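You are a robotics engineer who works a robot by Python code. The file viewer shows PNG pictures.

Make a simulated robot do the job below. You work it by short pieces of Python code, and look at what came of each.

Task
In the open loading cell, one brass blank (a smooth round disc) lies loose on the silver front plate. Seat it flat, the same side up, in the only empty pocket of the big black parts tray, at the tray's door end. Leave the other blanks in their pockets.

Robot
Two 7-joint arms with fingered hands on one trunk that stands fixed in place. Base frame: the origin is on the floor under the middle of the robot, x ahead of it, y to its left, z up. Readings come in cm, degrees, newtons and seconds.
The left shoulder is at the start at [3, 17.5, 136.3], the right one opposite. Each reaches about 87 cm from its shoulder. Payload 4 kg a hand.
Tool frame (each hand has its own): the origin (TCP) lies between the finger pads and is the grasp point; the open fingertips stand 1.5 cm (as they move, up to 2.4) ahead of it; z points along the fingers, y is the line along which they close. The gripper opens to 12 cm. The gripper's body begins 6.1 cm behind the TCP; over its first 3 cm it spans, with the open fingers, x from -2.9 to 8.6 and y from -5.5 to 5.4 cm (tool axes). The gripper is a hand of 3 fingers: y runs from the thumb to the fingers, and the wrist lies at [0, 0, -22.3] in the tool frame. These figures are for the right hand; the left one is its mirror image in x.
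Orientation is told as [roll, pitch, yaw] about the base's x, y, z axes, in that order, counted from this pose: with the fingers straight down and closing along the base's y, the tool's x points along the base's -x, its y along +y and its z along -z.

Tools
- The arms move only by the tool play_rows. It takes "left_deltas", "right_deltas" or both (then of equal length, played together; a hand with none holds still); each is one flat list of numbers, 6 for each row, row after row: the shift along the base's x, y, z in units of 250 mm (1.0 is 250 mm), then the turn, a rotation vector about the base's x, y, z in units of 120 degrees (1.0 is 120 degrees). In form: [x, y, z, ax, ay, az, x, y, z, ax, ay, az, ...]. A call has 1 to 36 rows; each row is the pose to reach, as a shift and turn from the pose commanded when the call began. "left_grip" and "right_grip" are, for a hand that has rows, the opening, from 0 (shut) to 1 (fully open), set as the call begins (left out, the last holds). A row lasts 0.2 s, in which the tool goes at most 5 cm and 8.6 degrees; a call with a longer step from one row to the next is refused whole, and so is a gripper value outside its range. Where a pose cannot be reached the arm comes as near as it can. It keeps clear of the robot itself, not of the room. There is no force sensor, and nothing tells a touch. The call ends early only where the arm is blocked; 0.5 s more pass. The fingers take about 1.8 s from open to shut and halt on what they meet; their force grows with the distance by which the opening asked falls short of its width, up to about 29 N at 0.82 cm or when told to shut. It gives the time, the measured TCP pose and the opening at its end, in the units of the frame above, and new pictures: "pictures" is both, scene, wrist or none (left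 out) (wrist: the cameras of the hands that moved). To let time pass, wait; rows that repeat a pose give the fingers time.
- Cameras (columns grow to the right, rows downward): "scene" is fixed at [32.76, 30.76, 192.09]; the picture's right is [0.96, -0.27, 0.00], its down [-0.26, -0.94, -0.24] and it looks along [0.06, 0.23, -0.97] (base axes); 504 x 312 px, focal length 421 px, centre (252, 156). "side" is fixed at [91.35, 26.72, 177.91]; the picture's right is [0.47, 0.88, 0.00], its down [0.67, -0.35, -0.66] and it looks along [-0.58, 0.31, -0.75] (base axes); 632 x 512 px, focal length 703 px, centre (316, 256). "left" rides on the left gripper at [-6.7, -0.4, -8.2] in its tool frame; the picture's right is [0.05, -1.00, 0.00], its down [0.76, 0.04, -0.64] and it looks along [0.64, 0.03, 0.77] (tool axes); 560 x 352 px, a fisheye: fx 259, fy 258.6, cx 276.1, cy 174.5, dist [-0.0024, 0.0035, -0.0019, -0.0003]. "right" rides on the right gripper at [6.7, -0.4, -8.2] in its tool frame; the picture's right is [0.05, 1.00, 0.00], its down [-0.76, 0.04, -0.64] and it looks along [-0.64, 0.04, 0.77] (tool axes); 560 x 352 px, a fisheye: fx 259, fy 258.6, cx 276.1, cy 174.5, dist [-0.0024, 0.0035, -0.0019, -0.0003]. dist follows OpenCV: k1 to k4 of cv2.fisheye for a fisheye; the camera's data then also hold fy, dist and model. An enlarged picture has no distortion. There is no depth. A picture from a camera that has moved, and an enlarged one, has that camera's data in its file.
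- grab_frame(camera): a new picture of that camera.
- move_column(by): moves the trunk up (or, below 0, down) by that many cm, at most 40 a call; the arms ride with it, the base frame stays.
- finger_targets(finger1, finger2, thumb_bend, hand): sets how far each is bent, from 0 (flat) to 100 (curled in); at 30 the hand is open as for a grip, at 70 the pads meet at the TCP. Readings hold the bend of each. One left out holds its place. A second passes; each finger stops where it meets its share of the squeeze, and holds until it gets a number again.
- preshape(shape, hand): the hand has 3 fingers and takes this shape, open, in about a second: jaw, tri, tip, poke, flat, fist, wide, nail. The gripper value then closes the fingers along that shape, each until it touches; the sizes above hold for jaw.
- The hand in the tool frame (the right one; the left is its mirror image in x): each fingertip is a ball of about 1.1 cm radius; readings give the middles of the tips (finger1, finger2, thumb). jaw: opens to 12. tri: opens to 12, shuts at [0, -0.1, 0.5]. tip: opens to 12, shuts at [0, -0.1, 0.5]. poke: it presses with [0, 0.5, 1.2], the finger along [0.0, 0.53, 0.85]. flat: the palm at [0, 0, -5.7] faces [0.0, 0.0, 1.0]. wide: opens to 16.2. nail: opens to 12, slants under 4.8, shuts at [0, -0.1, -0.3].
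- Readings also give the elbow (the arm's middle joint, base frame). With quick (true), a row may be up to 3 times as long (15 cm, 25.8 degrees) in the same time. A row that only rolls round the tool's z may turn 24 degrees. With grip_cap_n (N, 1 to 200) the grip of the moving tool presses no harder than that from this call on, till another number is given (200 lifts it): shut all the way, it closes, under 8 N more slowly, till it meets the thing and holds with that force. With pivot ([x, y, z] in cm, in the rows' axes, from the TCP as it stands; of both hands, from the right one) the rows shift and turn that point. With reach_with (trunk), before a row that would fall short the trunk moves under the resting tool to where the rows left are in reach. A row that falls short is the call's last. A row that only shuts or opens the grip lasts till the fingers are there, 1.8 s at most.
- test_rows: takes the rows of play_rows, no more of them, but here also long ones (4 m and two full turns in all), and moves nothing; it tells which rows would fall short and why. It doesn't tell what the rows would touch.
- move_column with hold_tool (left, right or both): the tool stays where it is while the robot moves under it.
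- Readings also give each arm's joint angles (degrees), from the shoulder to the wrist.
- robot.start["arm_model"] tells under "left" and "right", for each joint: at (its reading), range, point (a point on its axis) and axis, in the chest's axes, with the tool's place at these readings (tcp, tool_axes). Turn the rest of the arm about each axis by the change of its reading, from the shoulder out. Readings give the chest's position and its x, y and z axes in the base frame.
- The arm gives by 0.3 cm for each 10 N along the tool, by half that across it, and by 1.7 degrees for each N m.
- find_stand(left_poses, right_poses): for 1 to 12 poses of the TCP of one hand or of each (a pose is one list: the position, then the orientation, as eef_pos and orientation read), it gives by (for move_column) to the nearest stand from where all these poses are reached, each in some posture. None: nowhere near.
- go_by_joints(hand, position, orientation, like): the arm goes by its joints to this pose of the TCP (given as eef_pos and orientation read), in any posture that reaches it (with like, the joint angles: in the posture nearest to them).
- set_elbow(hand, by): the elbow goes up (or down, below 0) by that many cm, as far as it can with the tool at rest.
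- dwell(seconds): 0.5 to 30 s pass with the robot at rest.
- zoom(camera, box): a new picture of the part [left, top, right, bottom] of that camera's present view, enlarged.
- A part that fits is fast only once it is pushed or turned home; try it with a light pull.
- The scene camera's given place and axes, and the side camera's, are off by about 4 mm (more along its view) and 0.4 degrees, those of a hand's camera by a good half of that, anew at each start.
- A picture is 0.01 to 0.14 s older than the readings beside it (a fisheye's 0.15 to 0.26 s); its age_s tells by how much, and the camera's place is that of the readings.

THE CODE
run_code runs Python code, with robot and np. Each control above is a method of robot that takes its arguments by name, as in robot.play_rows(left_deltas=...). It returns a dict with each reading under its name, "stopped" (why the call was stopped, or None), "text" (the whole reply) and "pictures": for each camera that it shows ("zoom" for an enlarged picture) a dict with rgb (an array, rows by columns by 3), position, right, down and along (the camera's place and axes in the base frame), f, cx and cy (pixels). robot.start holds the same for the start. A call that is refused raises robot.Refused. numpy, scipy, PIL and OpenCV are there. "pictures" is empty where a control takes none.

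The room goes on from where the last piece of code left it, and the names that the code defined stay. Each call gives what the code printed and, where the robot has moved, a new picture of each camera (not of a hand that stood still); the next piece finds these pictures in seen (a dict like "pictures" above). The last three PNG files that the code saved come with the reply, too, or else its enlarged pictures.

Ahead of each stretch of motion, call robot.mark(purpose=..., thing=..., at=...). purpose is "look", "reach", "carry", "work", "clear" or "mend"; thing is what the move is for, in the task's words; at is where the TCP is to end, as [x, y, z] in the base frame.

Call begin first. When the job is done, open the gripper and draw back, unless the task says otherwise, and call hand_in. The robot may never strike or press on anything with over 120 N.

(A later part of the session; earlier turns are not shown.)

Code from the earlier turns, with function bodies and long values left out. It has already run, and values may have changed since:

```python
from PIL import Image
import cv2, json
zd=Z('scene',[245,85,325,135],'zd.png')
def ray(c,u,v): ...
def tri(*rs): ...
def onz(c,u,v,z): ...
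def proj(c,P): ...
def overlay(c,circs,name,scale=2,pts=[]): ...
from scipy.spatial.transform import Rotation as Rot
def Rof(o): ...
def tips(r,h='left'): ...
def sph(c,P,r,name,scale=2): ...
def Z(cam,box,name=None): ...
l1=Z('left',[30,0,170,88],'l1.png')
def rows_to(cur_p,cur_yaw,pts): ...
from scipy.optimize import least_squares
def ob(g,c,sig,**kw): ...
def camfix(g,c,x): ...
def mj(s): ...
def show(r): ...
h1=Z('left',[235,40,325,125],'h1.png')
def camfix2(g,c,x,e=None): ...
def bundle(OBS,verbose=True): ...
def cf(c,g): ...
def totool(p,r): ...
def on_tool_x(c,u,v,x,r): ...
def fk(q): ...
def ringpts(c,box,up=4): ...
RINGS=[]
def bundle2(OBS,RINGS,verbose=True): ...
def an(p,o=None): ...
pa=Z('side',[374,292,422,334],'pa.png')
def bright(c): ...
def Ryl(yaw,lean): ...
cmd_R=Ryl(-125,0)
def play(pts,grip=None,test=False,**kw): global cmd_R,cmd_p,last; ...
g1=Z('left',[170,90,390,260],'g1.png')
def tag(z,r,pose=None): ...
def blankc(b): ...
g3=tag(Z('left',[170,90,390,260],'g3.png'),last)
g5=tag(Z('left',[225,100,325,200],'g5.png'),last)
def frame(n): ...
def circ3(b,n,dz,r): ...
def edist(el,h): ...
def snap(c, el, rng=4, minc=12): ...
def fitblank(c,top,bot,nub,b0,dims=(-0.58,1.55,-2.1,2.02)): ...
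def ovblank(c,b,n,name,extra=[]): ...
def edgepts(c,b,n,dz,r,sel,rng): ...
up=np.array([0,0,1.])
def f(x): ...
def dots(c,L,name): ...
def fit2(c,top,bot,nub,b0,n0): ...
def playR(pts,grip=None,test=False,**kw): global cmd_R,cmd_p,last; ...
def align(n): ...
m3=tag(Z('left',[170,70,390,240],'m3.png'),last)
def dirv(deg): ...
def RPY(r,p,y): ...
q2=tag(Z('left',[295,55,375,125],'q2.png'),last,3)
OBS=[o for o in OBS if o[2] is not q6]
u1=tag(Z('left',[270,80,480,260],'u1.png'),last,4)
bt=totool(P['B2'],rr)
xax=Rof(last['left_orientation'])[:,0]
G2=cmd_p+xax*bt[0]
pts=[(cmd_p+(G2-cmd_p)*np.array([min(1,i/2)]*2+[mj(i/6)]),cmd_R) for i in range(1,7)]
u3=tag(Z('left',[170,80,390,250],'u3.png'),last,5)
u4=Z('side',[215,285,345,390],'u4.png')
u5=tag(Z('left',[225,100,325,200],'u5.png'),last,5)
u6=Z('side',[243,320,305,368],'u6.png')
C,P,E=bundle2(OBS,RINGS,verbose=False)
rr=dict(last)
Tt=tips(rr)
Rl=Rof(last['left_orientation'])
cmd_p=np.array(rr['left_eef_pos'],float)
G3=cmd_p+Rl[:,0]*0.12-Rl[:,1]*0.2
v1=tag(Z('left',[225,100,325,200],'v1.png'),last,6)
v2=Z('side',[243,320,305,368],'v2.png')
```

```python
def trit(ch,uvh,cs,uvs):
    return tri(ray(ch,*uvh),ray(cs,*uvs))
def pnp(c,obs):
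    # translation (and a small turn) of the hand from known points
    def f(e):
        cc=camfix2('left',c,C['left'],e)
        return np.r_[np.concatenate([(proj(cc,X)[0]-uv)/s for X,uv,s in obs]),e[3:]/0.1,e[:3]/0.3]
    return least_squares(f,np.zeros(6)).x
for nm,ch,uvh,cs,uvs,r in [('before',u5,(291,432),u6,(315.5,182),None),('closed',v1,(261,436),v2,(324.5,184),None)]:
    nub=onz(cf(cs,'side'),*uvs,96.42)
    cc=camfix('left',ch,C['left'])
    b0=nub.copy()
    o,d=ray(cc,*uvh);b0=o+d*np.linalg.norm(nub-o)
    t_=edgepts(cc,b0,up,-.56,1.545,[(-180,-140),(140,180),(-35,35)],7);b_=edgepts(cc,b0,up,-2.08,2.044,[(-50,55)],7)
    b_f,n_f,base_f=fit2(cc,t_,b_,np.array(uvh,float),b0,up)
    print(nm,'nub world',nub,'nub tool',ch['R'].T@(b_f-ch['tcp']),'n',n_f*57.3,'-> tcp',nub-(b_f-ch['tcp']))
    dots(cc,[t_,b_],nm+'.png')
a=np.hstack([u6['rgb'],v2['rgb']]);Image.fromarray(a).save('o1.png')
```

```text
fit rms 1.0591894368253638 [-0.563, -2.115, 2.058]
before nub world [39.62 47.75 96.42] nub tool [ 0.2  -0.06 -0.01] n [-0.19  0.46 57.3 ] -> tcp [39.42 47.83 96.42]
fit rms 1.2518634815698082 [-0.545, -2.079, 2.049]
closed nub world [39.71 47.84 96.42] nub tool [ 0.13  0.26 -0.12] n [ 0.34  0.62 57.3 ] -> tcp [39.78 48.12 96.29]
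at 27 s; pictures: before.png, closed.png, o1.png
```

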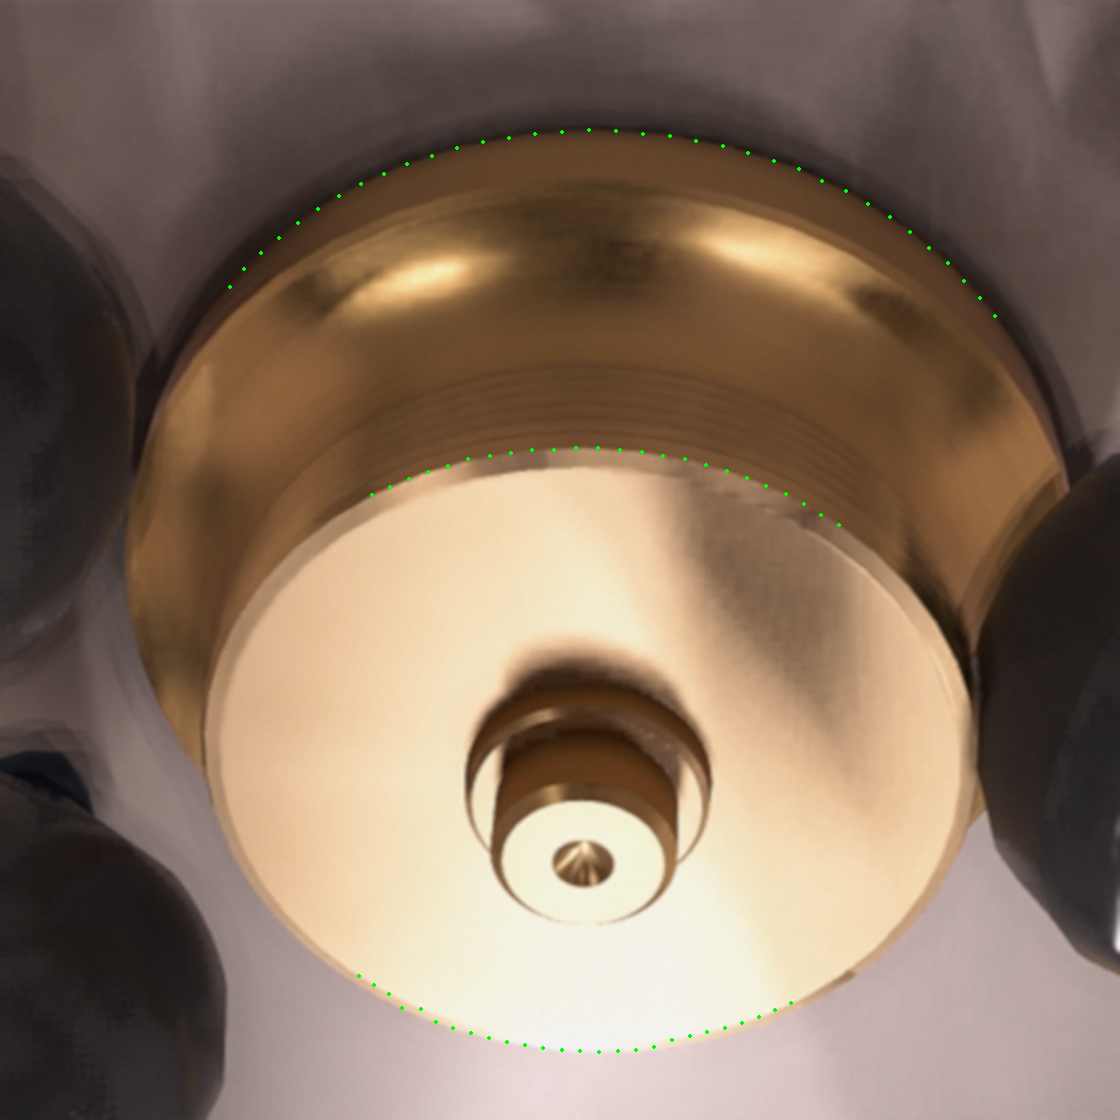

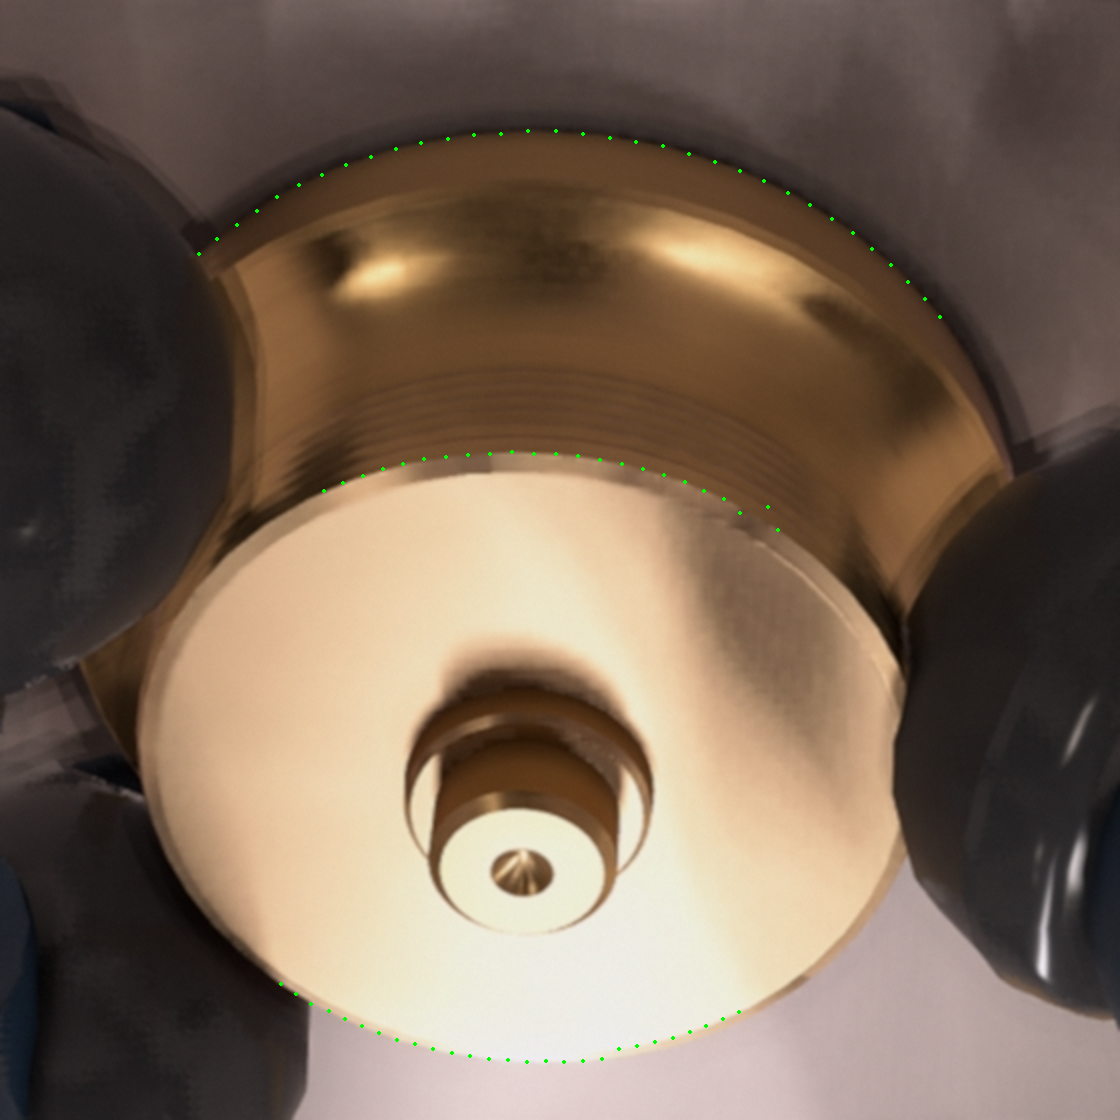

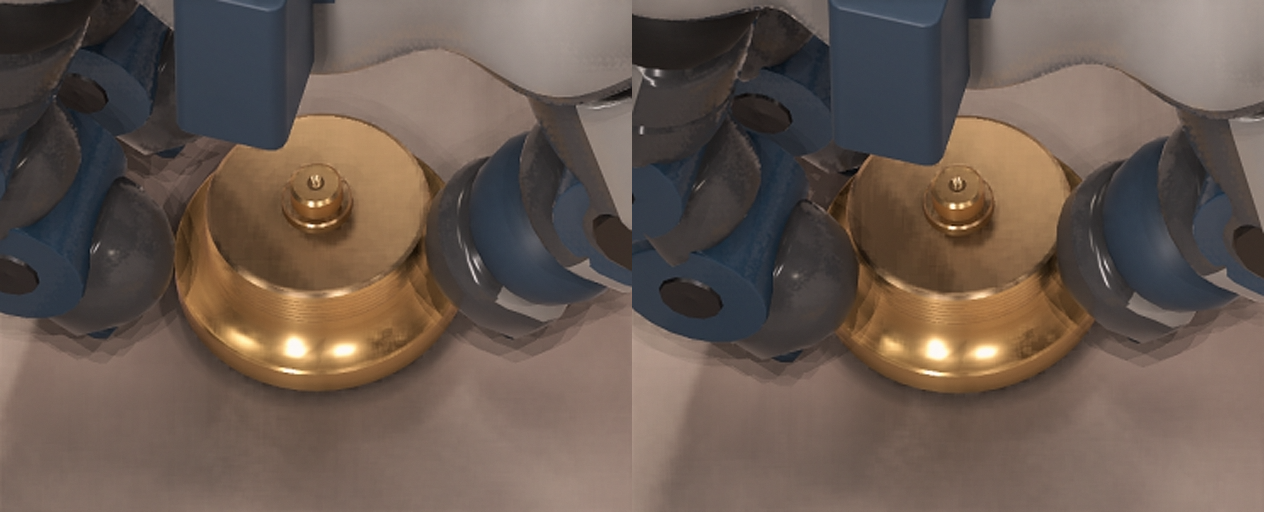

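```python
robot.mark(purpose='carry',thing='loose brass blank',at=[float(cmd_p[0]),float(cmd_p[1]),97.5])
pA=cmd_p.copy()
playR([(pA+[0,0,z],cmd_R) for z in (0.25,0.65,1.1,1.4)])
v3=tag(Z('left',[225,100,325,200]),last);v4=Z('side',[241,315,303,363])
r_=robot.dwell(seconds=2.5);show(r_);last=r_
v5=tag(Z('left',[225,100,325,200]),last);v6=Z('side',[241,315,303,363])
Image.fromarray(np.hstack([v1['rgb'],v3['rgb'],v5['rgb']])).save('o1.png')
Image.fromarray(np.hstack([v4['rgb'],v6['rgb']])).save('o2.png')
```

```text
stopped None t 28.7
eef_pos [39.79, 47.91, 97.35]
orientation [2.6, 0.1, 139.1]
finger_gap 2.31
bend [62.0, 61.0, 62.0]
fingertips [[-1.52, 2.28, 0.53], [1.61, 2.36, 0.5], [0.02, -2.29, 0.34]]
joint angles [55.0, 55.8, 17.8, 86.8, -50.8, 37.6, -135.9]
elbow [20.79, 44.9, 143.12]
fk [39.62 47.84 97.31] cmd [39.69 47.87 97.42]
stopped None t 31.2
eef_pos [39.79, 47.92, 97.35]
orientation [2.6, 0.1, 139.1]
finger_gap 2.31
bend [62.0, 61.0, 62.0]
fingertips [[-1.52, 2.28, 0.53], [1.61, 2.36, 0.5], [0.02, -2.29, 0.34]]
joint angles [55.0, 55.8, 17.8, 86.7, -50.8, 37.6, -135.9]
elbow [20.79, 44.9, 143.12]
at 31 s; pictures: scene, left, side, o1.png, o2.png
```

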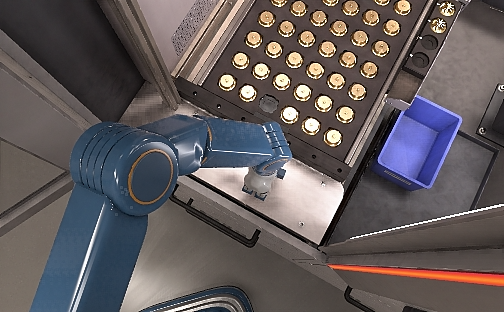

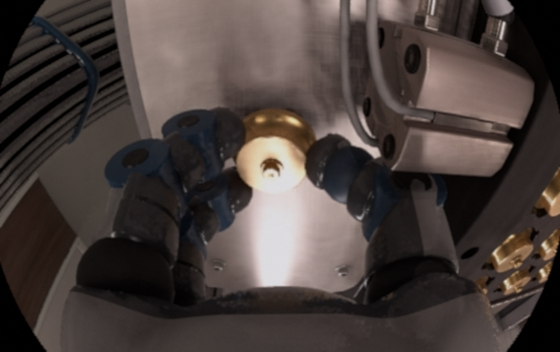

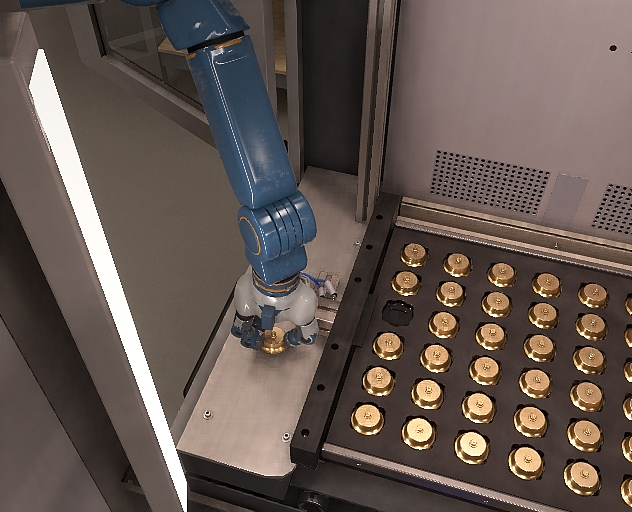

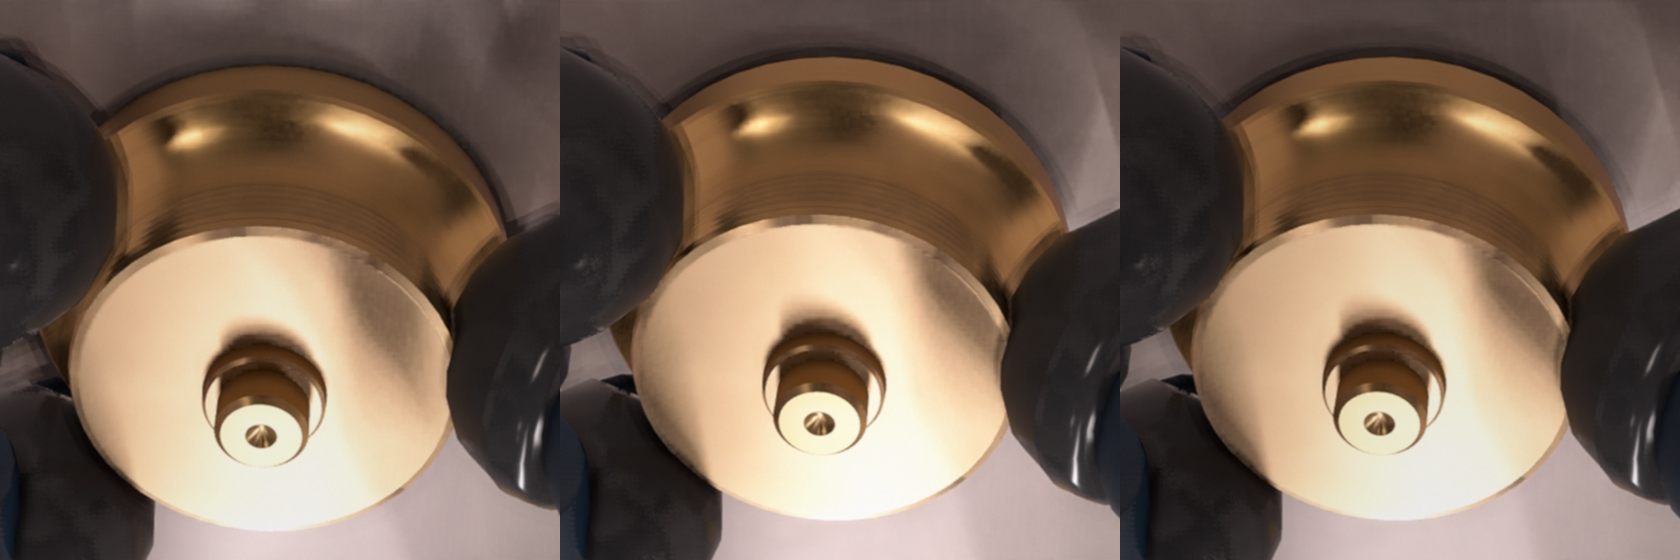

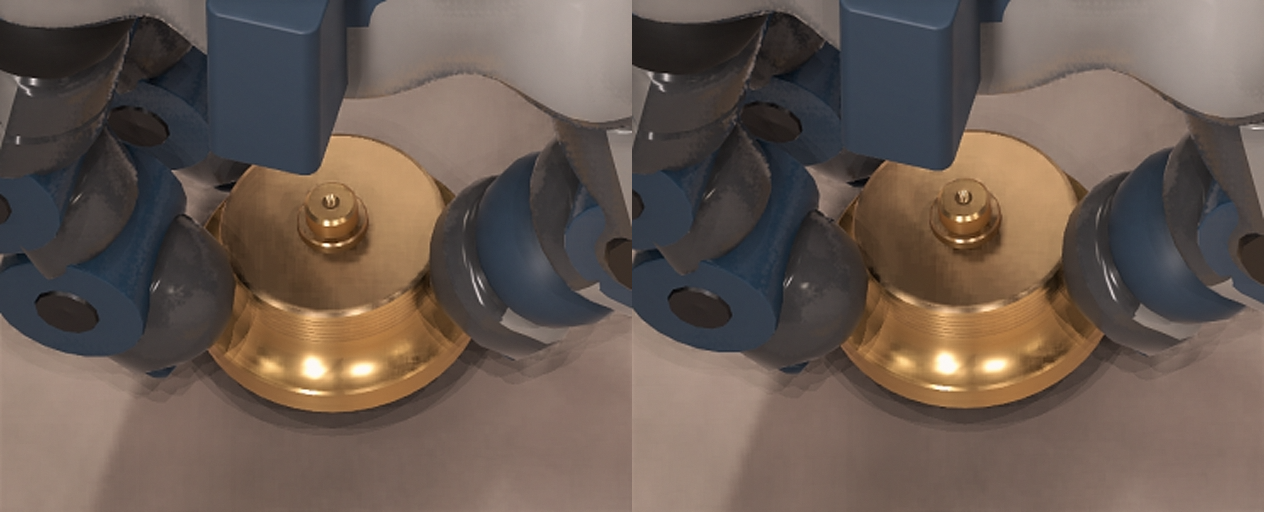

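```python
g=lambda c:cv2.cvtColor(c['rgb'],cv2.COLOR_RGB2GRAY).astype(np.float32)[200:500,120:420]
print('shift over dwell',cv2.phaseCorrelate(g(v3),g(v5)))
cc=camfix('left',v5,C['left'])
o,d=ray(cc,259.5,423);b0=o+d*np.linalg.norm(v5['tcp']+[0,0,.1]-o)
def fitheld(cc,uv,b0,n0,rng=7):
    for k in range(2):
        t_=edgepts(cc,b0,n0,-.55,1.545,[(-180,-140),(140,180),(-30,30)],rng);b_=edgepts(cc,b0,n0,-2.08,2.046,[(-48,52)],rng)
        b0,n0,base=fit2(cc,t_,b_,np.array(uv,float),b0,n0);rng=2.5
    return b0,n0,base,t_,b_
b,n,base,t_,b_=fitheld(cc,(259.5,423),b0,up)
Rl=Rof(last['left_orientation'])
base_t=totool(base,last);n_t=Rl.T@n
print('nub',totool(b,last),'base',base_t,'n world',n*57.3,'n tool',n_t*57.3)
print('side check',tri(ray(cc,259.5,423),ray(cf(v6,'side'),331,196.5)),b)
ovblank(cc,b,n,'o1.png')
v7=tag(Z('left',[90,95,260,265],'v7.png'),last)
v8=Z('side',[225,305,285,365],'v8.png')
for yaw in (-221,-225):
    playR([(cmd_p+[0,0,7],cmd_R),(np.array([45.8,64,104.]),RPY(2.5,0,yaw)),(np.array([45.8,64,100.8]),RPY(2.5,0,yaw)),(np.array([45.8,64,112]),RPY(2.5,0,yaw))],test=True)
```

```text
shift over dwell ((-0.03101882155070257, -0.05143962024297366), 0.974330755106608)
fit rms 1.0122257482264385 [-0.548, -2.107, 2.06]
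fit rms 0.7337274474273825 [-0.541, -2.076, 2.047]
nub [-0.11  0.33  0.08] base [-0.08  0.23  2.15] n world [-0.67  0.46 57.29] n tool [ -0.71   2.69 -57.23]
side check (array([39.54, 47.72, 97.22]), [0.025, 0.025]) [39.49 47.74 97.28]
left hand would fall short: row 2, 3, 4 (row 2: joint 7 at its end (1 is at the shoulder); short by 0.7 cm and 0.0 degrees; another posture of the arm reaches the last pose; with reach_with the robot looks for a place from which the rows are in reach)
left fingertips at the last pose, as now bent (base frame): [[43.1, 63.3, 111.5], [45.5, 61.2, 111.5], [47.3, 65.8, 111.5]]
left hand would fall short: row 2, 3, 4 (row 2: joint 7 at its end (1 is at the shoulder); short by 0.8 cm and 0.0 degrees; another posture of the arm reaches the last pose; with reach_with the robot looks for a place from which the rows are in reach)
left fingertips at the last pose, as now bent (base frame): [[43.0, 63.5, 111.5], [45.3, 61.3, 111.5], [47.4, 65.7, 111.5]]
at 31 s; pictures: scene, side, o1.png, v7.png, v8.png
```

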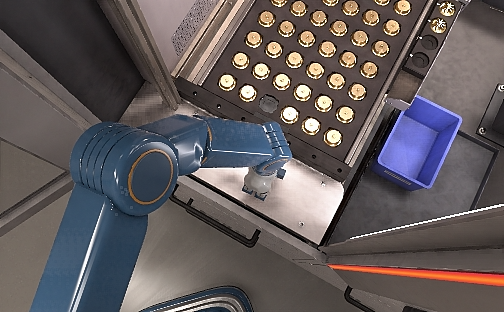

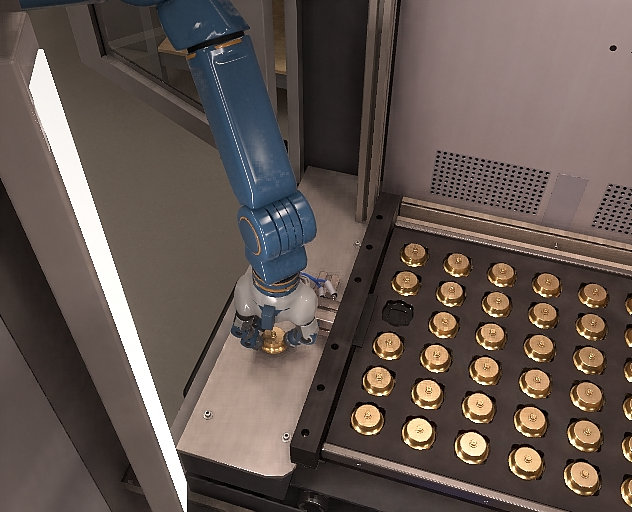

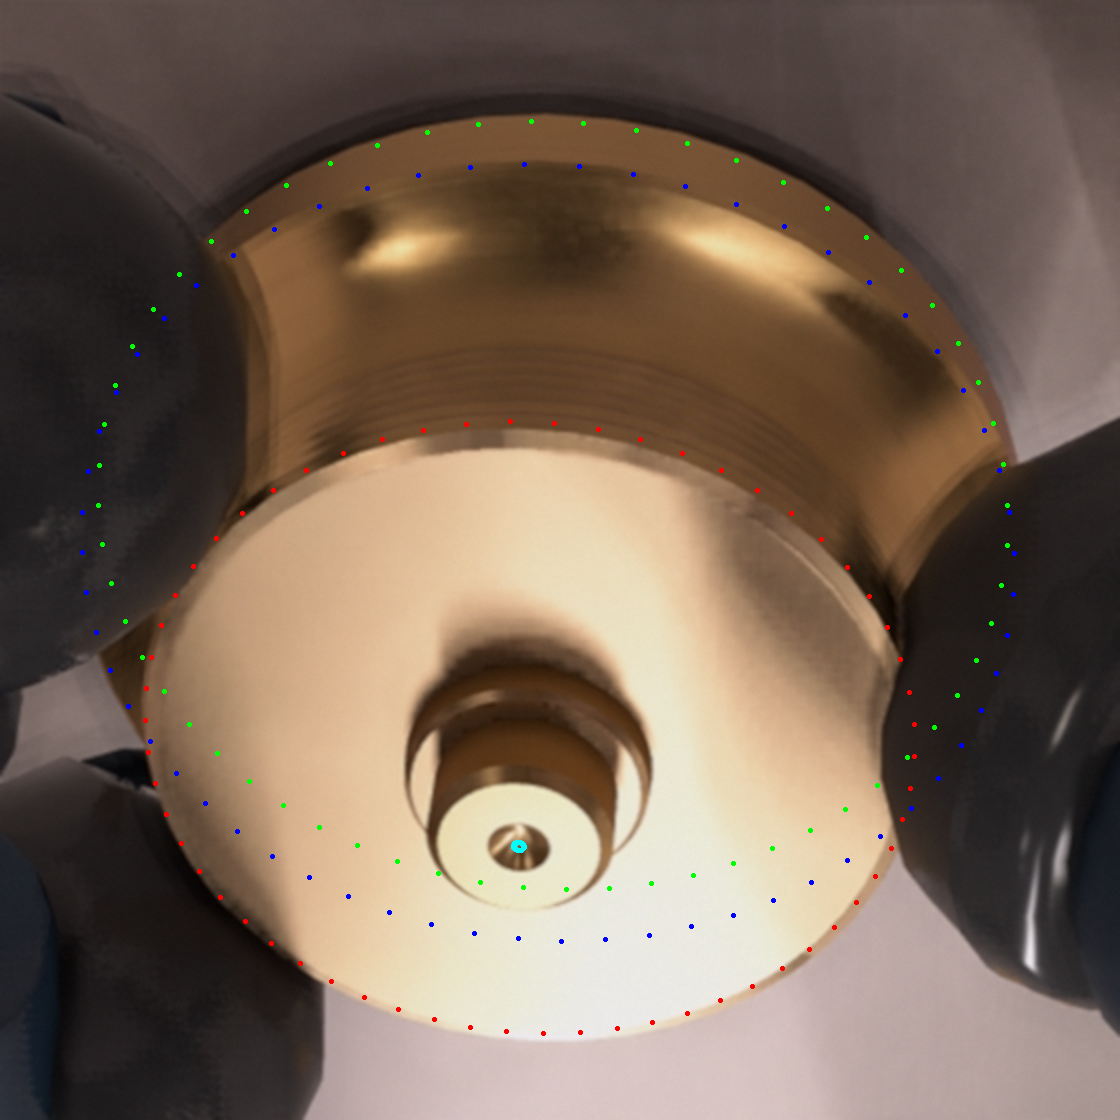

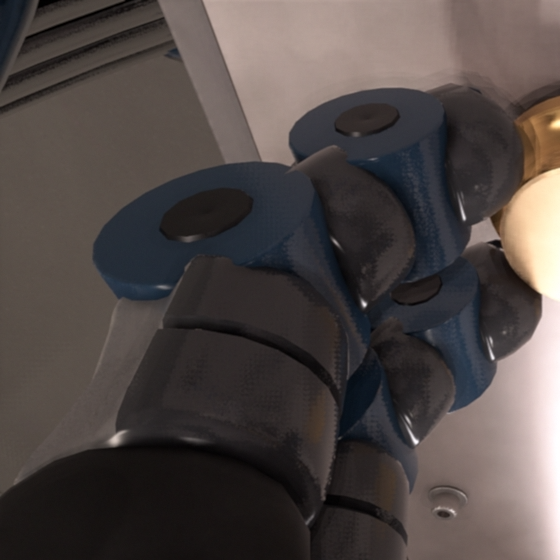

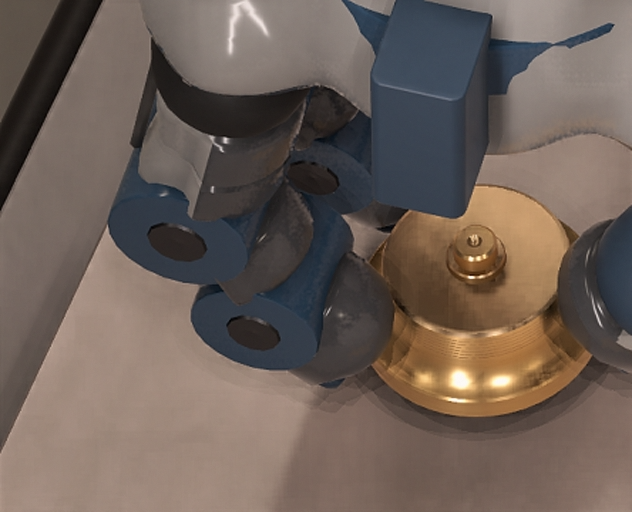

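```python
def Rcam(c): return np.stack([c['right'],c['down'],c['along']],1)
L_=[l1,h1,g1,g3,g5,m3,q2,u1,u5,v1,v3,v5]
pc=np.array([c['R'].T@(c['position']-c['tcp']) for c in L_]);print(pc,pc.mean(0))
Rct=Rot.from_matrix([c['R'].T@Rcam(c) for c in L_]).mean().as_matrix();print(Rct.T)
pct=np.array([-6.7,-0.4,-8.2])
def tag2(z,pose=None):
    z['R']=Rcam(z)@Rct.T;z['tcp']=z['position']-z['R']@pct
    if pose is not None: z['pose']=pose
    return z
def heldpose(c,uv,rng=7):
    c=tag2(dict(c));cc=camfix('left',c,C['left'])
    o,d=ray(cc,*uv);b0=o+d*np.linalg.norm(c['tcp']+[0,0,.1]-o)
    n0=c['R']@np.array([0,0.05,-1.]);n0/=np.linalg.norm(n0)
    b,n,base,_,_=fitheld(cc,uv,b0,n0,rng)
    return c['R'].T@(b-c['tcp']),c['R'].T@n,c['R'].T@(base-c['tcp'])
for nm,c,uv in [('1st grip lifted',g5,(251.3,424.3)),('before close',u5,(291,432)),('closed',v1,(261,436)),('lifted',v5,(259.5,423))]:
    bt,nt,bs=heldpose(c,uv);print(nm,bt,nt*57.3,bs)
```

```text
[[-6.76 -0.31 -8.21]
 [-6.71 -0.44 -8.15]
 [-6.75 -0.41 -8.15]
 [-6.7  -0.5  -8.32]
 [-6.7  -0.39 -8.26]
 [-6.59 -0.44 -8.11]
 [-6.76 -0.48 -8.26]
 [-6.7  -0.4  -8.22]
 [-6.63 -0.43 -8.22]
 [-6.62 -0.34 -8.16]
 [-6.83 -0.34 -8.14]
 [-6.83 -0.33 -8.14]] [-6.72 -0.4  -8.2 ]
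[[ 0.05 -1.    0.  ]
 [ 0.76  0.04 -0.64]
 [ 0.64  0.04  0.77]]
fit rms 0.8632726048936723 [-0.539, -2.066, 2.037]
fit rms 0.3630289343141489 [-0.539, -2.072, 2.043]
1st grip lifted [-0.01  0.3  -0.07] [  0.9    5.25 -57.05] [-0.05  0.11  1.99]
fit rms 1.0637786444800776 [-0.563, -2.116, 2.059]
fit rms 0.5319063304984133 [-0.549, -2.069, 2.043]
before close [ 0.11 -0.   -0.03] [ -0.31   2.07 -57.26] [ 0.12 -0.08  2.04]
fit rms 1.3137093282509014 [-0.545, -2.067, 2.044]
fit rms 0.9604415698520118 [-0.544, -2.07, 2.055]
closed [ 0.04  0.22 -0.15] [ -0.1    1.43 -57.28] [0.05 0.17 1.92]
fit rms 0.9963629337937688 [-0.548, -2.107, 2.06]
fit rms 0.7418554683744811 [-0.542, -2.075, 2.046]
lifted [0.04 0.24 0.01] [ -0.86   2.84 -57.22] [0.07 0.14 2.08]
at 31 s; pictures: none, as the robot has not moved
```

```python
Pk=np.array([*((P['N1_0']+P['Nm1_0'])/2)[:2],0])
base_t=np.array([0.07,0.14,2.08]);n_t=np.array([-0.86,2.84,-57.22]);n_t/=np.linalg.norm(n_t)
Rl=tag2(dict(v5))['R']
al=align(Rl@n_t);TURN=106.
Rfin=Rot.from_euler('z',TURN,degrees=True)*al
Hov=Pk+np.array([0,0,100.1])-Rfin.apply(Rl@base_t)
from scipy.interpolate import splprep,splev
c0=cmd_p.copy();dxy=(Hov-c0)*[1,1,0];Lxy=np.linalg.norm(dxy);ex=dxy/Lxy
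ZC=103.9
ctrl=np.array([c0,c0+[0,0,2.5],[*c0[:2],ZC-1.3],[*(c0+ex*0.3)[:2],ZC],[*(c0+ex*4)[:2],ZC],[*(c0+ex*(Lxy-4))[:2],ZC],[*(Hov-ex*0.4)[:2],ZC],[*Hov[:2],ZC-0.9],Hov])
from scipy.interpolate import BSpline
k=3;nK=len(ctrl);kn=np.r_[[0]*k,np.linspace(0,1,nK-k+1),[1]*k]
bz=BSpline(kn,ctrl,k)(np.linspace(0,1,800))
L=np.r_[0,np.cumsum(np.linalg.norm(np.diff(bz,axis=0),axis=1))];print(L[-1]);L/=L[-1]
N=36;vel=np.minimum(1,np.minimum((np.arange(N)+.7)/5,(N-np.arange(N)-.3)/7));S=np.cumsum(vel)/vel.sum()
pts=[]
for i in range(N):
    p=np.array([np.interp(S[i],L,bz[:,k]) for k in range(3)])
    w=mj(np.clip((i-6)/25,0,1))
    pts.append((p,Rot.from_euler('z',TURN*w,degrees=True)*Rot.from_rotvec(al.as_rotvec()*w)*cmd_R))
    if i%2: print(i,an(p),round(TURN*w))
print(Hov,pts[-1][1].as_euler('xyz',degrees=True))
playR(pts,test=True)
```

```text
23.964424915274403
1 [-3.27 -3.2  97.8 ] 0
3 [-3.27 -3.2  98.81] 0
5 [ -3.27  -3.2  100.34] 0
7 [ -3.29  -3.17 101.91] 0
9 [ -3.44  -2.84 103.41] 4
11 [ -4.06  -1.5  103.85] 11
13 [ -4.73  -0.07 103.9 ] 20
15 [ -5.4    1.36 103.9 ] 31
17 [ -6.06   2.79 103.9 ] 44
19 [ -6.73   4.21 103.9 ] 56
21 [ -7.4    5.64 103.9 ] 69
23 [ -8.07   7.07 103.9 ] 80
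25 [ -8.73   8.5  103.9 ] 91
27 [ -9.4    9.93 103.88] 99
29 [-10.05  11.32 103.74] 104
31 [-10.45  12.19 103.14] 106
33 [-10.53  12.34 102.44] 106
35 [-10.53  12.35 102.17] 106
[ 45.55  64.   102.17] [   2.59   -0.93 -114.96]
every row is in reach
left fingertips at the last pose, as now bent (base frame): [[47.0, 61.6, 101.7], [48.3, 64.5, 101.6], [43.5, 65.0, 101.7]]
at 31 s; pictures: scene, side
```

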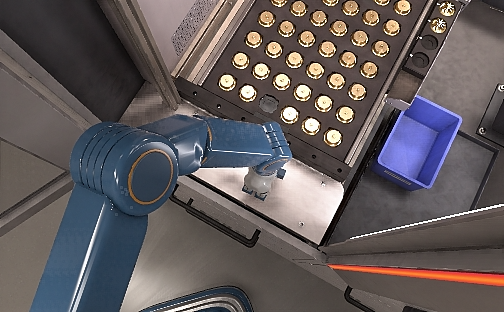

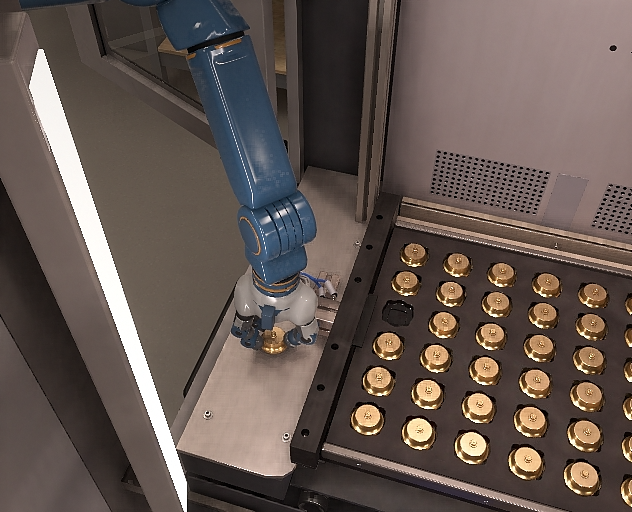

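```python
RA=cmd_R
def pose_at(s):
    p=np.array([np.interp(s,L,bz[:,k]) for k in range(3)])
    w=mj(np.clip((s-0.17)/0.76,0,1))
    return p,Rot.from_euler('z',TURN*w,degrees=True)*Rot.from_rotvec(al.as_rotvec()*w)*RA
def prof(N,a,b_):
    v=np.minimum(1,np.minimum((np.arange(N)+.7)/a,(N-np.arange(N)-.3)/b_));return np.cumsum(v)/v.sum()
S1_=0.285
robot.mark(purpose='carry',thing='loose brass blank',at=[float(Hov[0]),float(Hov[1]),100.9])
playR([pose_at(S1_*s) for s in prof(12,4,3)])
x1=Z('left',[225,100,325,200])
Image.fromarray(np.hstack([v5['rgb'],x1['rgb']])).save('o1.png')
print(cv2.phaseCorrelate(g(v5),g(x1)))
```

```text
stopped None t 33.9
eef_pos [40.1, 48.85, 103.62]
orientation [2.7, 0.0, 145.7]
finger_gap 2.31
bend [62.0, 61.0, 62.0]
fingertips [[-1.52, 2.28, 0.53], [1.61, 2.36, 0.5], [0.01, -2.24, 0.24]]
joint angles [55.5, 47.7, 20.1, 89.3, -45.4, 42.3, -133.3]
elbow [19.25, 44.65, 147.81]
fk [ 40.03  48.89 103.74] cmd [ 40.06  48.88 103.74]
((-0.21100491060190052, -0.42397056882532524), 0.78659035220676)
at 34 s; pictures: scene, left, side, o1.png
```

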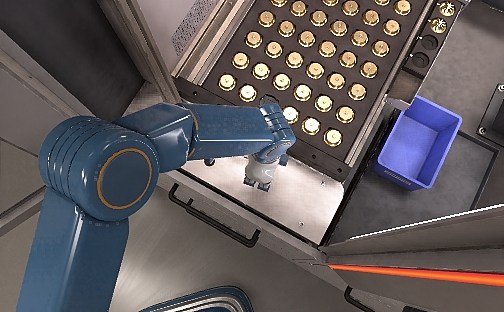

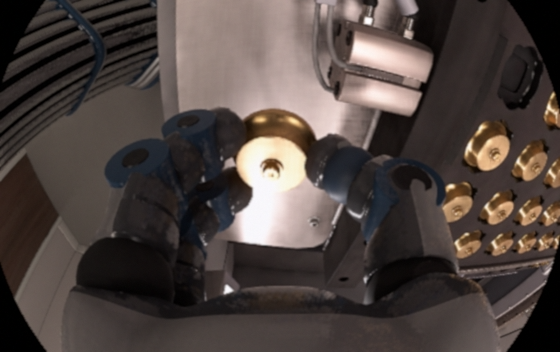

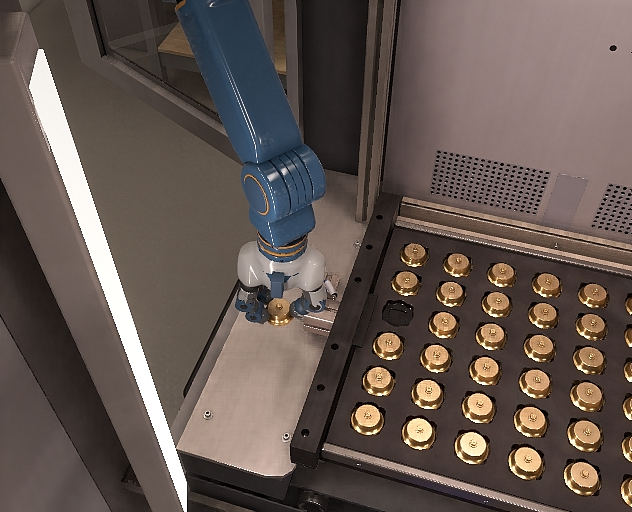

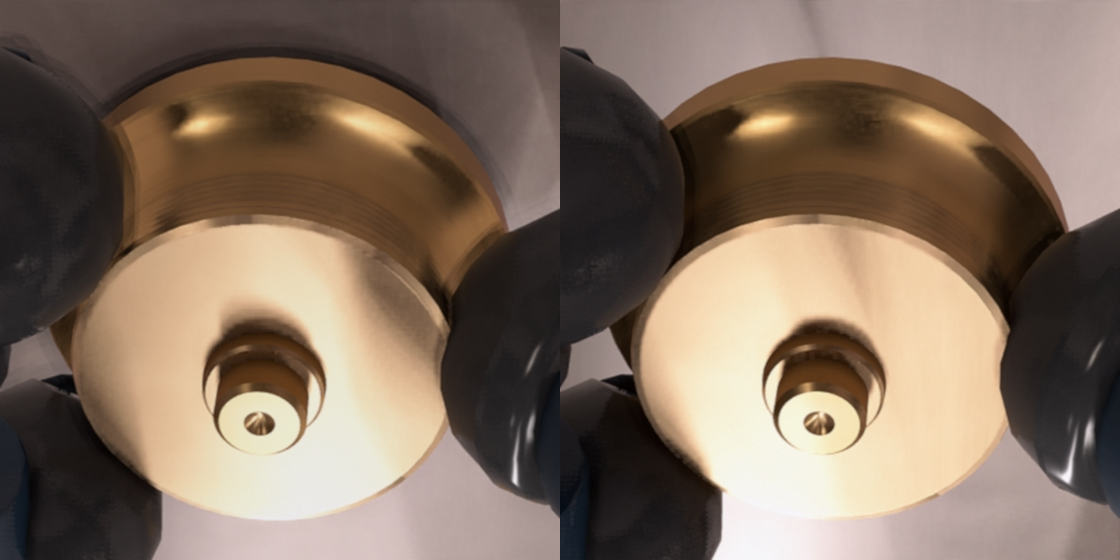

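```python
robot.mark(purpose='carry',thing='loose brass blank',at=[float(Hov[0]),float(Hov[1]),100.9])
playR([pose_at(S1_+(1-S1_)*s) for s in prof(29,5,7)])
x2=Z('left',[225,100,325,200],'x2.png')
x3=Z('left',[170,60,390,240],'x3.png')
print(cv2.phaseCorrelate(g(v5),g(x2)))
```

```text
stopped None t 40.2
eef_pos [45.65, 64.04, 102.01]
orientation [2.6, -1.1, -115.0]
finger_gap 2.31
bend [62.0, 61.0, 62.0]
fingertips [[-1.52, 2.28, 0.53], [1.61, 2.36, 0.5], [0.01, -2.24, 0.24]]
joint angles [50.5, 75.8, 6.9, 20.5, -18.0, 69.3, -70.9]
elbow [24.48, 43.14, 132.14]
fk [ 45.5   64.05 102.17] cmd [ 45.55  64.   102.17]
((0.2954661292305616, -34.41648643462847), 0.03235641114976671)
at 40 s; pictures: scene, left, side, x2.png, x3.png
```

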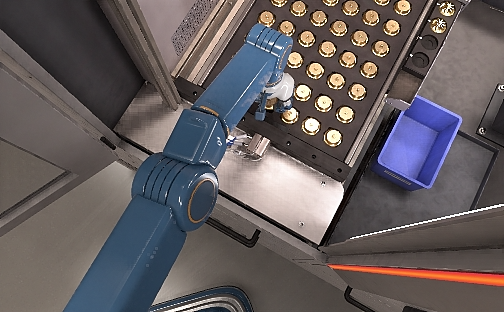

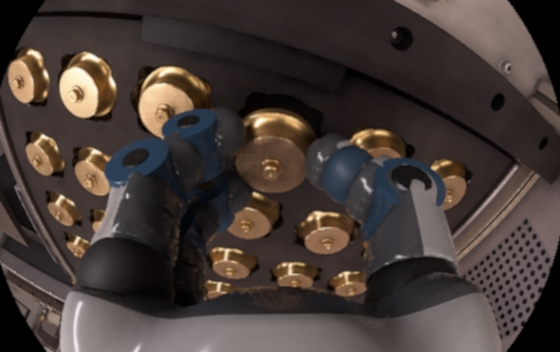

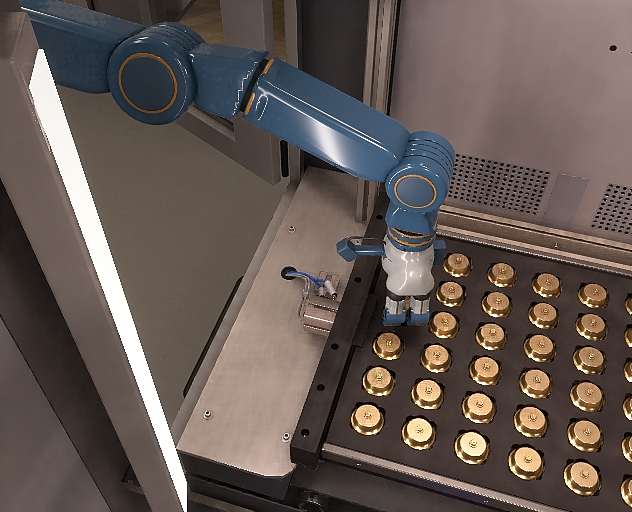

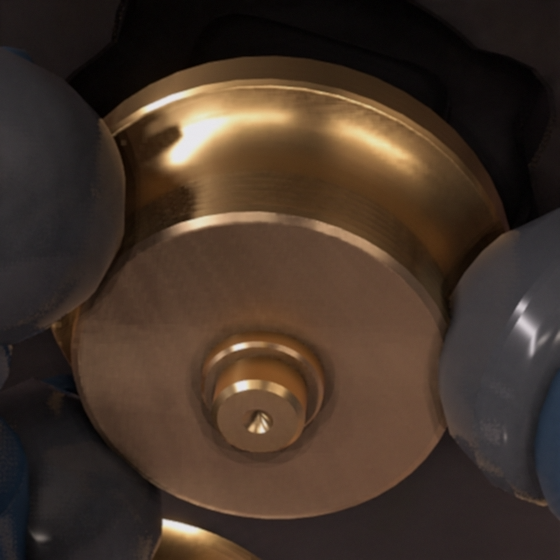

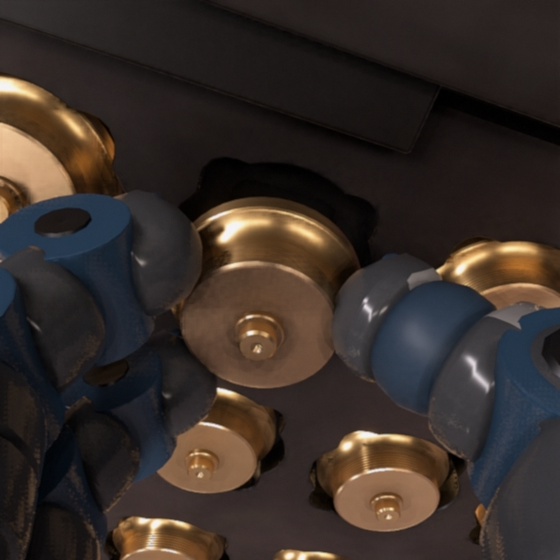

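```python
y1=Z('left',[50,50,215,140],'y1.png')
y2=Z('left',[215,190,375,300],'y2.png')
y3=Z('left',[230,80,330,150])
Image.fromarray(bright(y3)['rgb']).save('y3.png')
```

```text
at 40 s; pictures: y1.png, y2.png, y3.png
```

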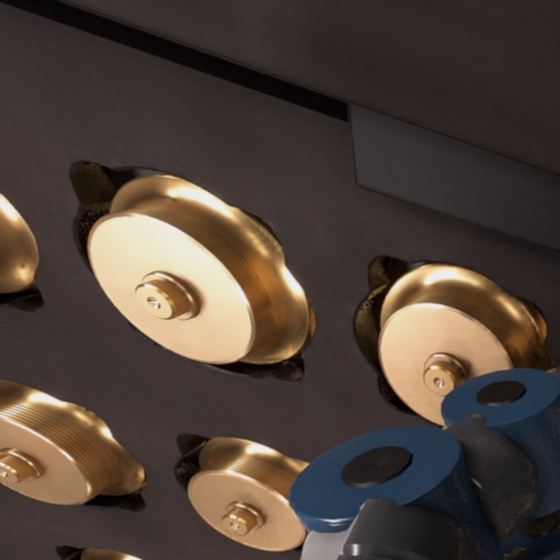

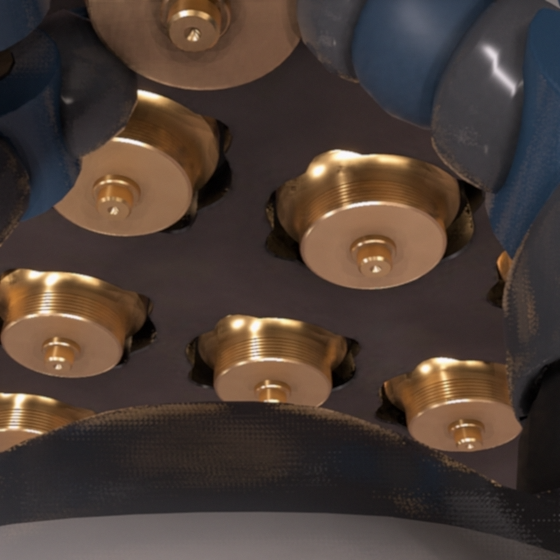

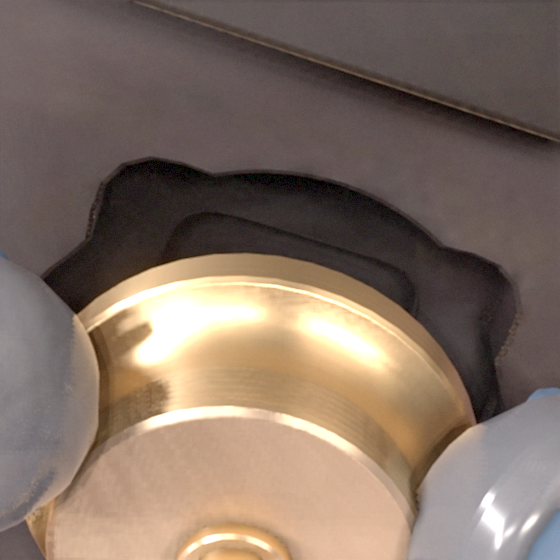

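```python
y4=Z('left',[380,20,520,120],'y4.png')
y5=Z('side',[370,280,440,340],'y5.png')
y6=Z('scene',[250,80,310,125],'y6.png')
```

```text
at 40 s; pictures: y4.png, y5.png, y6.png
```

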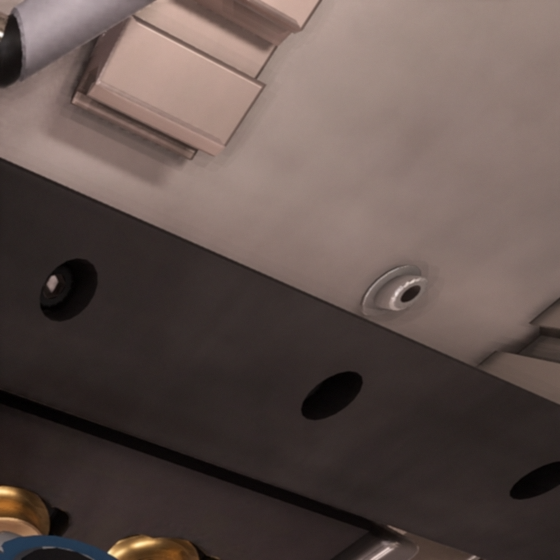

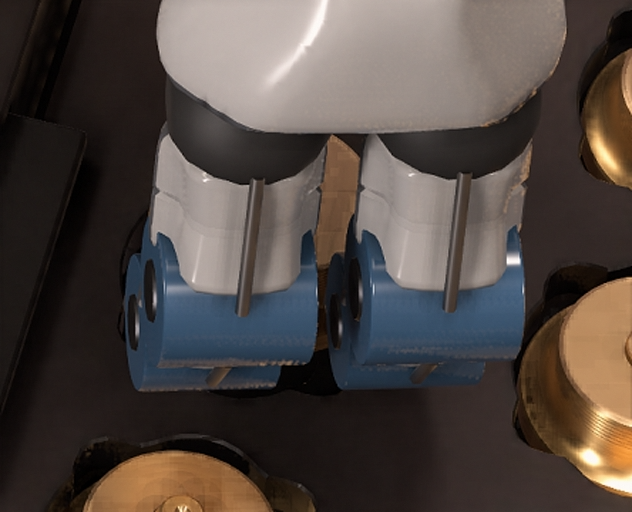

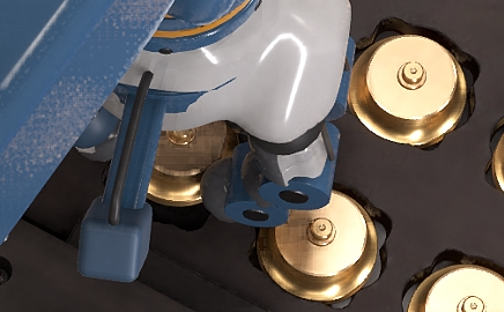

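```python
# use each picture's own camera pose for its tool pose
for o in OBS:
    if o[1]=='left': tag2(o[2])
for z in (x2,x3,y1,y2,y3,y4): tag2(z,7)
OBS2=list(OBS)
def ob2(g_,c,sig,**kw):
    for k,(u,v) in kw.items(): OBS2.append((k,g_,c,u,v,sig))
ob2('left',y1,1.2,N2_0=(153.5,302.5),N1_0=(439,382),N1_1=(235,521),N2_1=(6,467))
ob2('left',y2,1.2,N0_1=(114,211),Nm1_1=(375,268))
ob2('left',y4,1.5,H0=(68.5,289.5),Hm1=(332,395.5),S3=(411,293))
C,P,E=bundle2(OBS2,RINGS,verbose=False)
for k in ('N1_0','Nm1_0','N0_1','N2_0','Nm2_0'): print(k,P[k])
pa_=cf(pa,'side');zd_=cf(zd,'scene');y3_=cf(y3,'left')
cus_side=[(np.array(p)+.5)/2-.5 for p in [(258,575),(343,300),(528,215),(878,298),(1000,450),(925,735),(735,818),(378,730)]]
for ps,ph in [(cus_side[0],(215,175)),(cus_side[1],(440,245)),(cus_side[7],(87,240))]:
    print('cusp',tri(ray(pa_,*ps),ray(y3_,*ph)))
Pk=np.array([*((P['N1_0']+P['Nm1_0'])/2)[:2],0]);print('mid of neighbours',Pk)
for zt in (99.1,99.2):
    Q=np.array([an(onz(pa_,*p,zt),Pk)[:2] for p in cus_side]);print(zt,Q.mean(0),np.linalg.norm(Q-Q.mean(0),axis=1))
cc=cf(x2,'left')
o,d=ray(cc,259,422);b0=o+d*np.linalg.norm(x2['tcp']-o)
b,n,base,t_,b_=fitheld(cc,(259,422),b0,up)
print('held nub',b,an(b,Pk),'base',an(base,Pk),'n',n*57.3)
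print('nub by scene',[ (an(p,Pk),e) for p,e in [tri(ray(cc,259,422),ray(cf(y6,'scene'),181,133))]])
overlay(bright(y3_),[(Pk[0],Pk[1],99.15,2.13,'red'),(base[0],base[1],99.15,2.045,'lime')],'o1.png')
overlay(cf(y6,'scene'),blankc(b),'o2.png',3)
dots(cc,[t_,b_],'o3.png')
```

```text
side [-0.19 -1.6  -1.24  0.84  0.22 -0.81] [0.18 0.16 0.14 0.09 0.11 0.11]
scene [ 0.58 -1.46 -0.31  0.97  0.52 -0.32] [0.16 0.16 0.17 0.09 0.1  0.11]
left [ 0.19  0.29 -0.27  0.34 -0.49 -0.42] [0.04 0.04 0.11 0.09 0.09 0.11]
right [ 0.05  0.2  -0.3  -0.29  0.   -0.06] [0.14 0.17 0.17 0.14 0.15 0.15]
[[ 0.07  0.2  -0.26 -0.07  0.23 -0.17]
 [-0.2  -0.38  0.42  0.11 -0.5  -0.2 ]
 [ 0.05 -0.07 -0.03  0.    0.    0.  ]
 [ 0.01 -0.16  0.26  0.45 -0.22 -0.57]
 [ 0.11  0.03  0.16 -0.02 -0.06 -0.06]
 [ 0.    0.01 -0.   -0.    0.    0.  ]
 [-0.   -0.   -0.   -0.   -0.   -0.  ]
 [-0.13  0.45 -0.54 -0.71  0.26  1.12]] [-0.15 -0.11  0.07 -0.11 -0.06 -0.    0.13  0.08] cost 6396.000718742675
rms 8.87566560953331 [('B', 'scene', array([ 0.4, -3. ])), ('N1_0', 'side', array([12.2,  0.3])), ('N1_1', 'side', array([-36.9,   2.9])), ('N0_1', 'side', array([ 6.5, -5.9])), ('N1_0', 'scene', array([-6.6, -6.7])), ('N1_1', 'scene', array([29.3, 25.8])), ('N2_0', 'scene', array([ -6.1, -13.4])), ('Nm1_0', 'scene', array([-3.4, -0.2])), ('N2_0', 'side', array([20.1,  6. ])), ('Nm1_1', 'side', array([ 2.7, -3.3])), ('H0', 'side', array([5.6, 0.6])), ('S3', 'side', array([-4.1,  0.9])), ('Nm2_1', 'scene', array([-5.2,  1.5])), ('Nm1_1', 'scene', array([-8.9, -0.1])), ('N0_1', 'scene', array([-8.6, -3.4])), ('H0', 'side', array([5.2, 0.1])), ('Nm1_0', 'left', array([ 0.6, -3.9])), ('Nm2_1', 'left', array([-0.8, -2.7])), ('Nm1_1', 'left', array([3.3, 3.4])), ('N1_0', 'left', array([ 0.5, -2.9])), ('N0_1', 'left', array([1.7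, 3.2])), ('S3', 'left', array([-2.3,  1.5])), ('S4', 'left', array([-2.3, -0.4])), ('B', 'right', array([2.6, 1.2])), ('N2_0', 'left', array([11.2, -9.6])), ('N1_0', 'left', array([ 4.9, -5.7])), ('N1_1', 'left', array([-30. ,  18.7])), ('N0_1', 'left', array([ 7.5, -8.7])), ('S1', 'left', array([ 1.4, -3.2])), ('Hm1', 'left', array([-2.9, -3.3])), ('B2', 'side', array([-4.3,  0.5])), ('S1', 'left', array([3.1, 0.5])), ('N1_0', 'left', array([  3. , -20.1])), ('N2_1', 'left', array([-12.6,  26.1])), ('N2_1', 'left', array([ 7.9, 13.3])), ('N2_0', 'left', array([ -8.3, -13.2])), ('N1_0', 'left', array([-19.3, -13.4])), ('N1_1', 'left', array([42.8, 40. ])), ('N2_1', 'left', array([ 8.7, -1.8])), ('N0_1', 'left', array([-12.2,  -2. ])), ('Nm1_1', 'left', array([-8.5,  1.4])), ('H0', 'left', array([ 1.1, -8.2])), ('S3', 'left', array([0.2, 3.3]))]
N1_0 [ 49.72  60.09 100.44]
Nm1_0 [ 41.83  67.64 100.67]
N0_1 [ 50.11  68.65 100.39]
N2_0 [ 53.87  56.43 100.03]
Nm2_0 [ 37.71  71.85 100.46]
cusp (array([44.97, 62.05, 99.11]), [0.266, 0.266])
cusp (array([43.56, 63.44, 99.19]), [0.211, 0.211])
cusp (array([46.21, 62.06, 99.14]), [0.271, 0.271])
mid of neighbours [45.78 63.87  0.  ]
99.1 [-0.13 -0.13] [2.18 2.14 2.17 2.18 2.18 2.17 2.16 2.17]
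99.2 [-0.05 -0.13] [2.18 2.14 2.17 2.18 2.18 2.17 2.16 2.16]
fit rms 2.347953654556648 [-0.46, -2.104, 2.052]
fit rms 0.4221004368150146 [-0.615, -2.054, 2.039]
held nub [ 45.72  64.33 102.34] [ -0.36   0.29 102.34] base [ -0.54   0.33 100.3 ] n [ 2.79 -4.28 57.07]
nub by scene [(array([  0.16,  -0.29, 103.05]), [0.386, 0.386])]
at 40 s; pictures: o1.png, o2.png, o3.png
```

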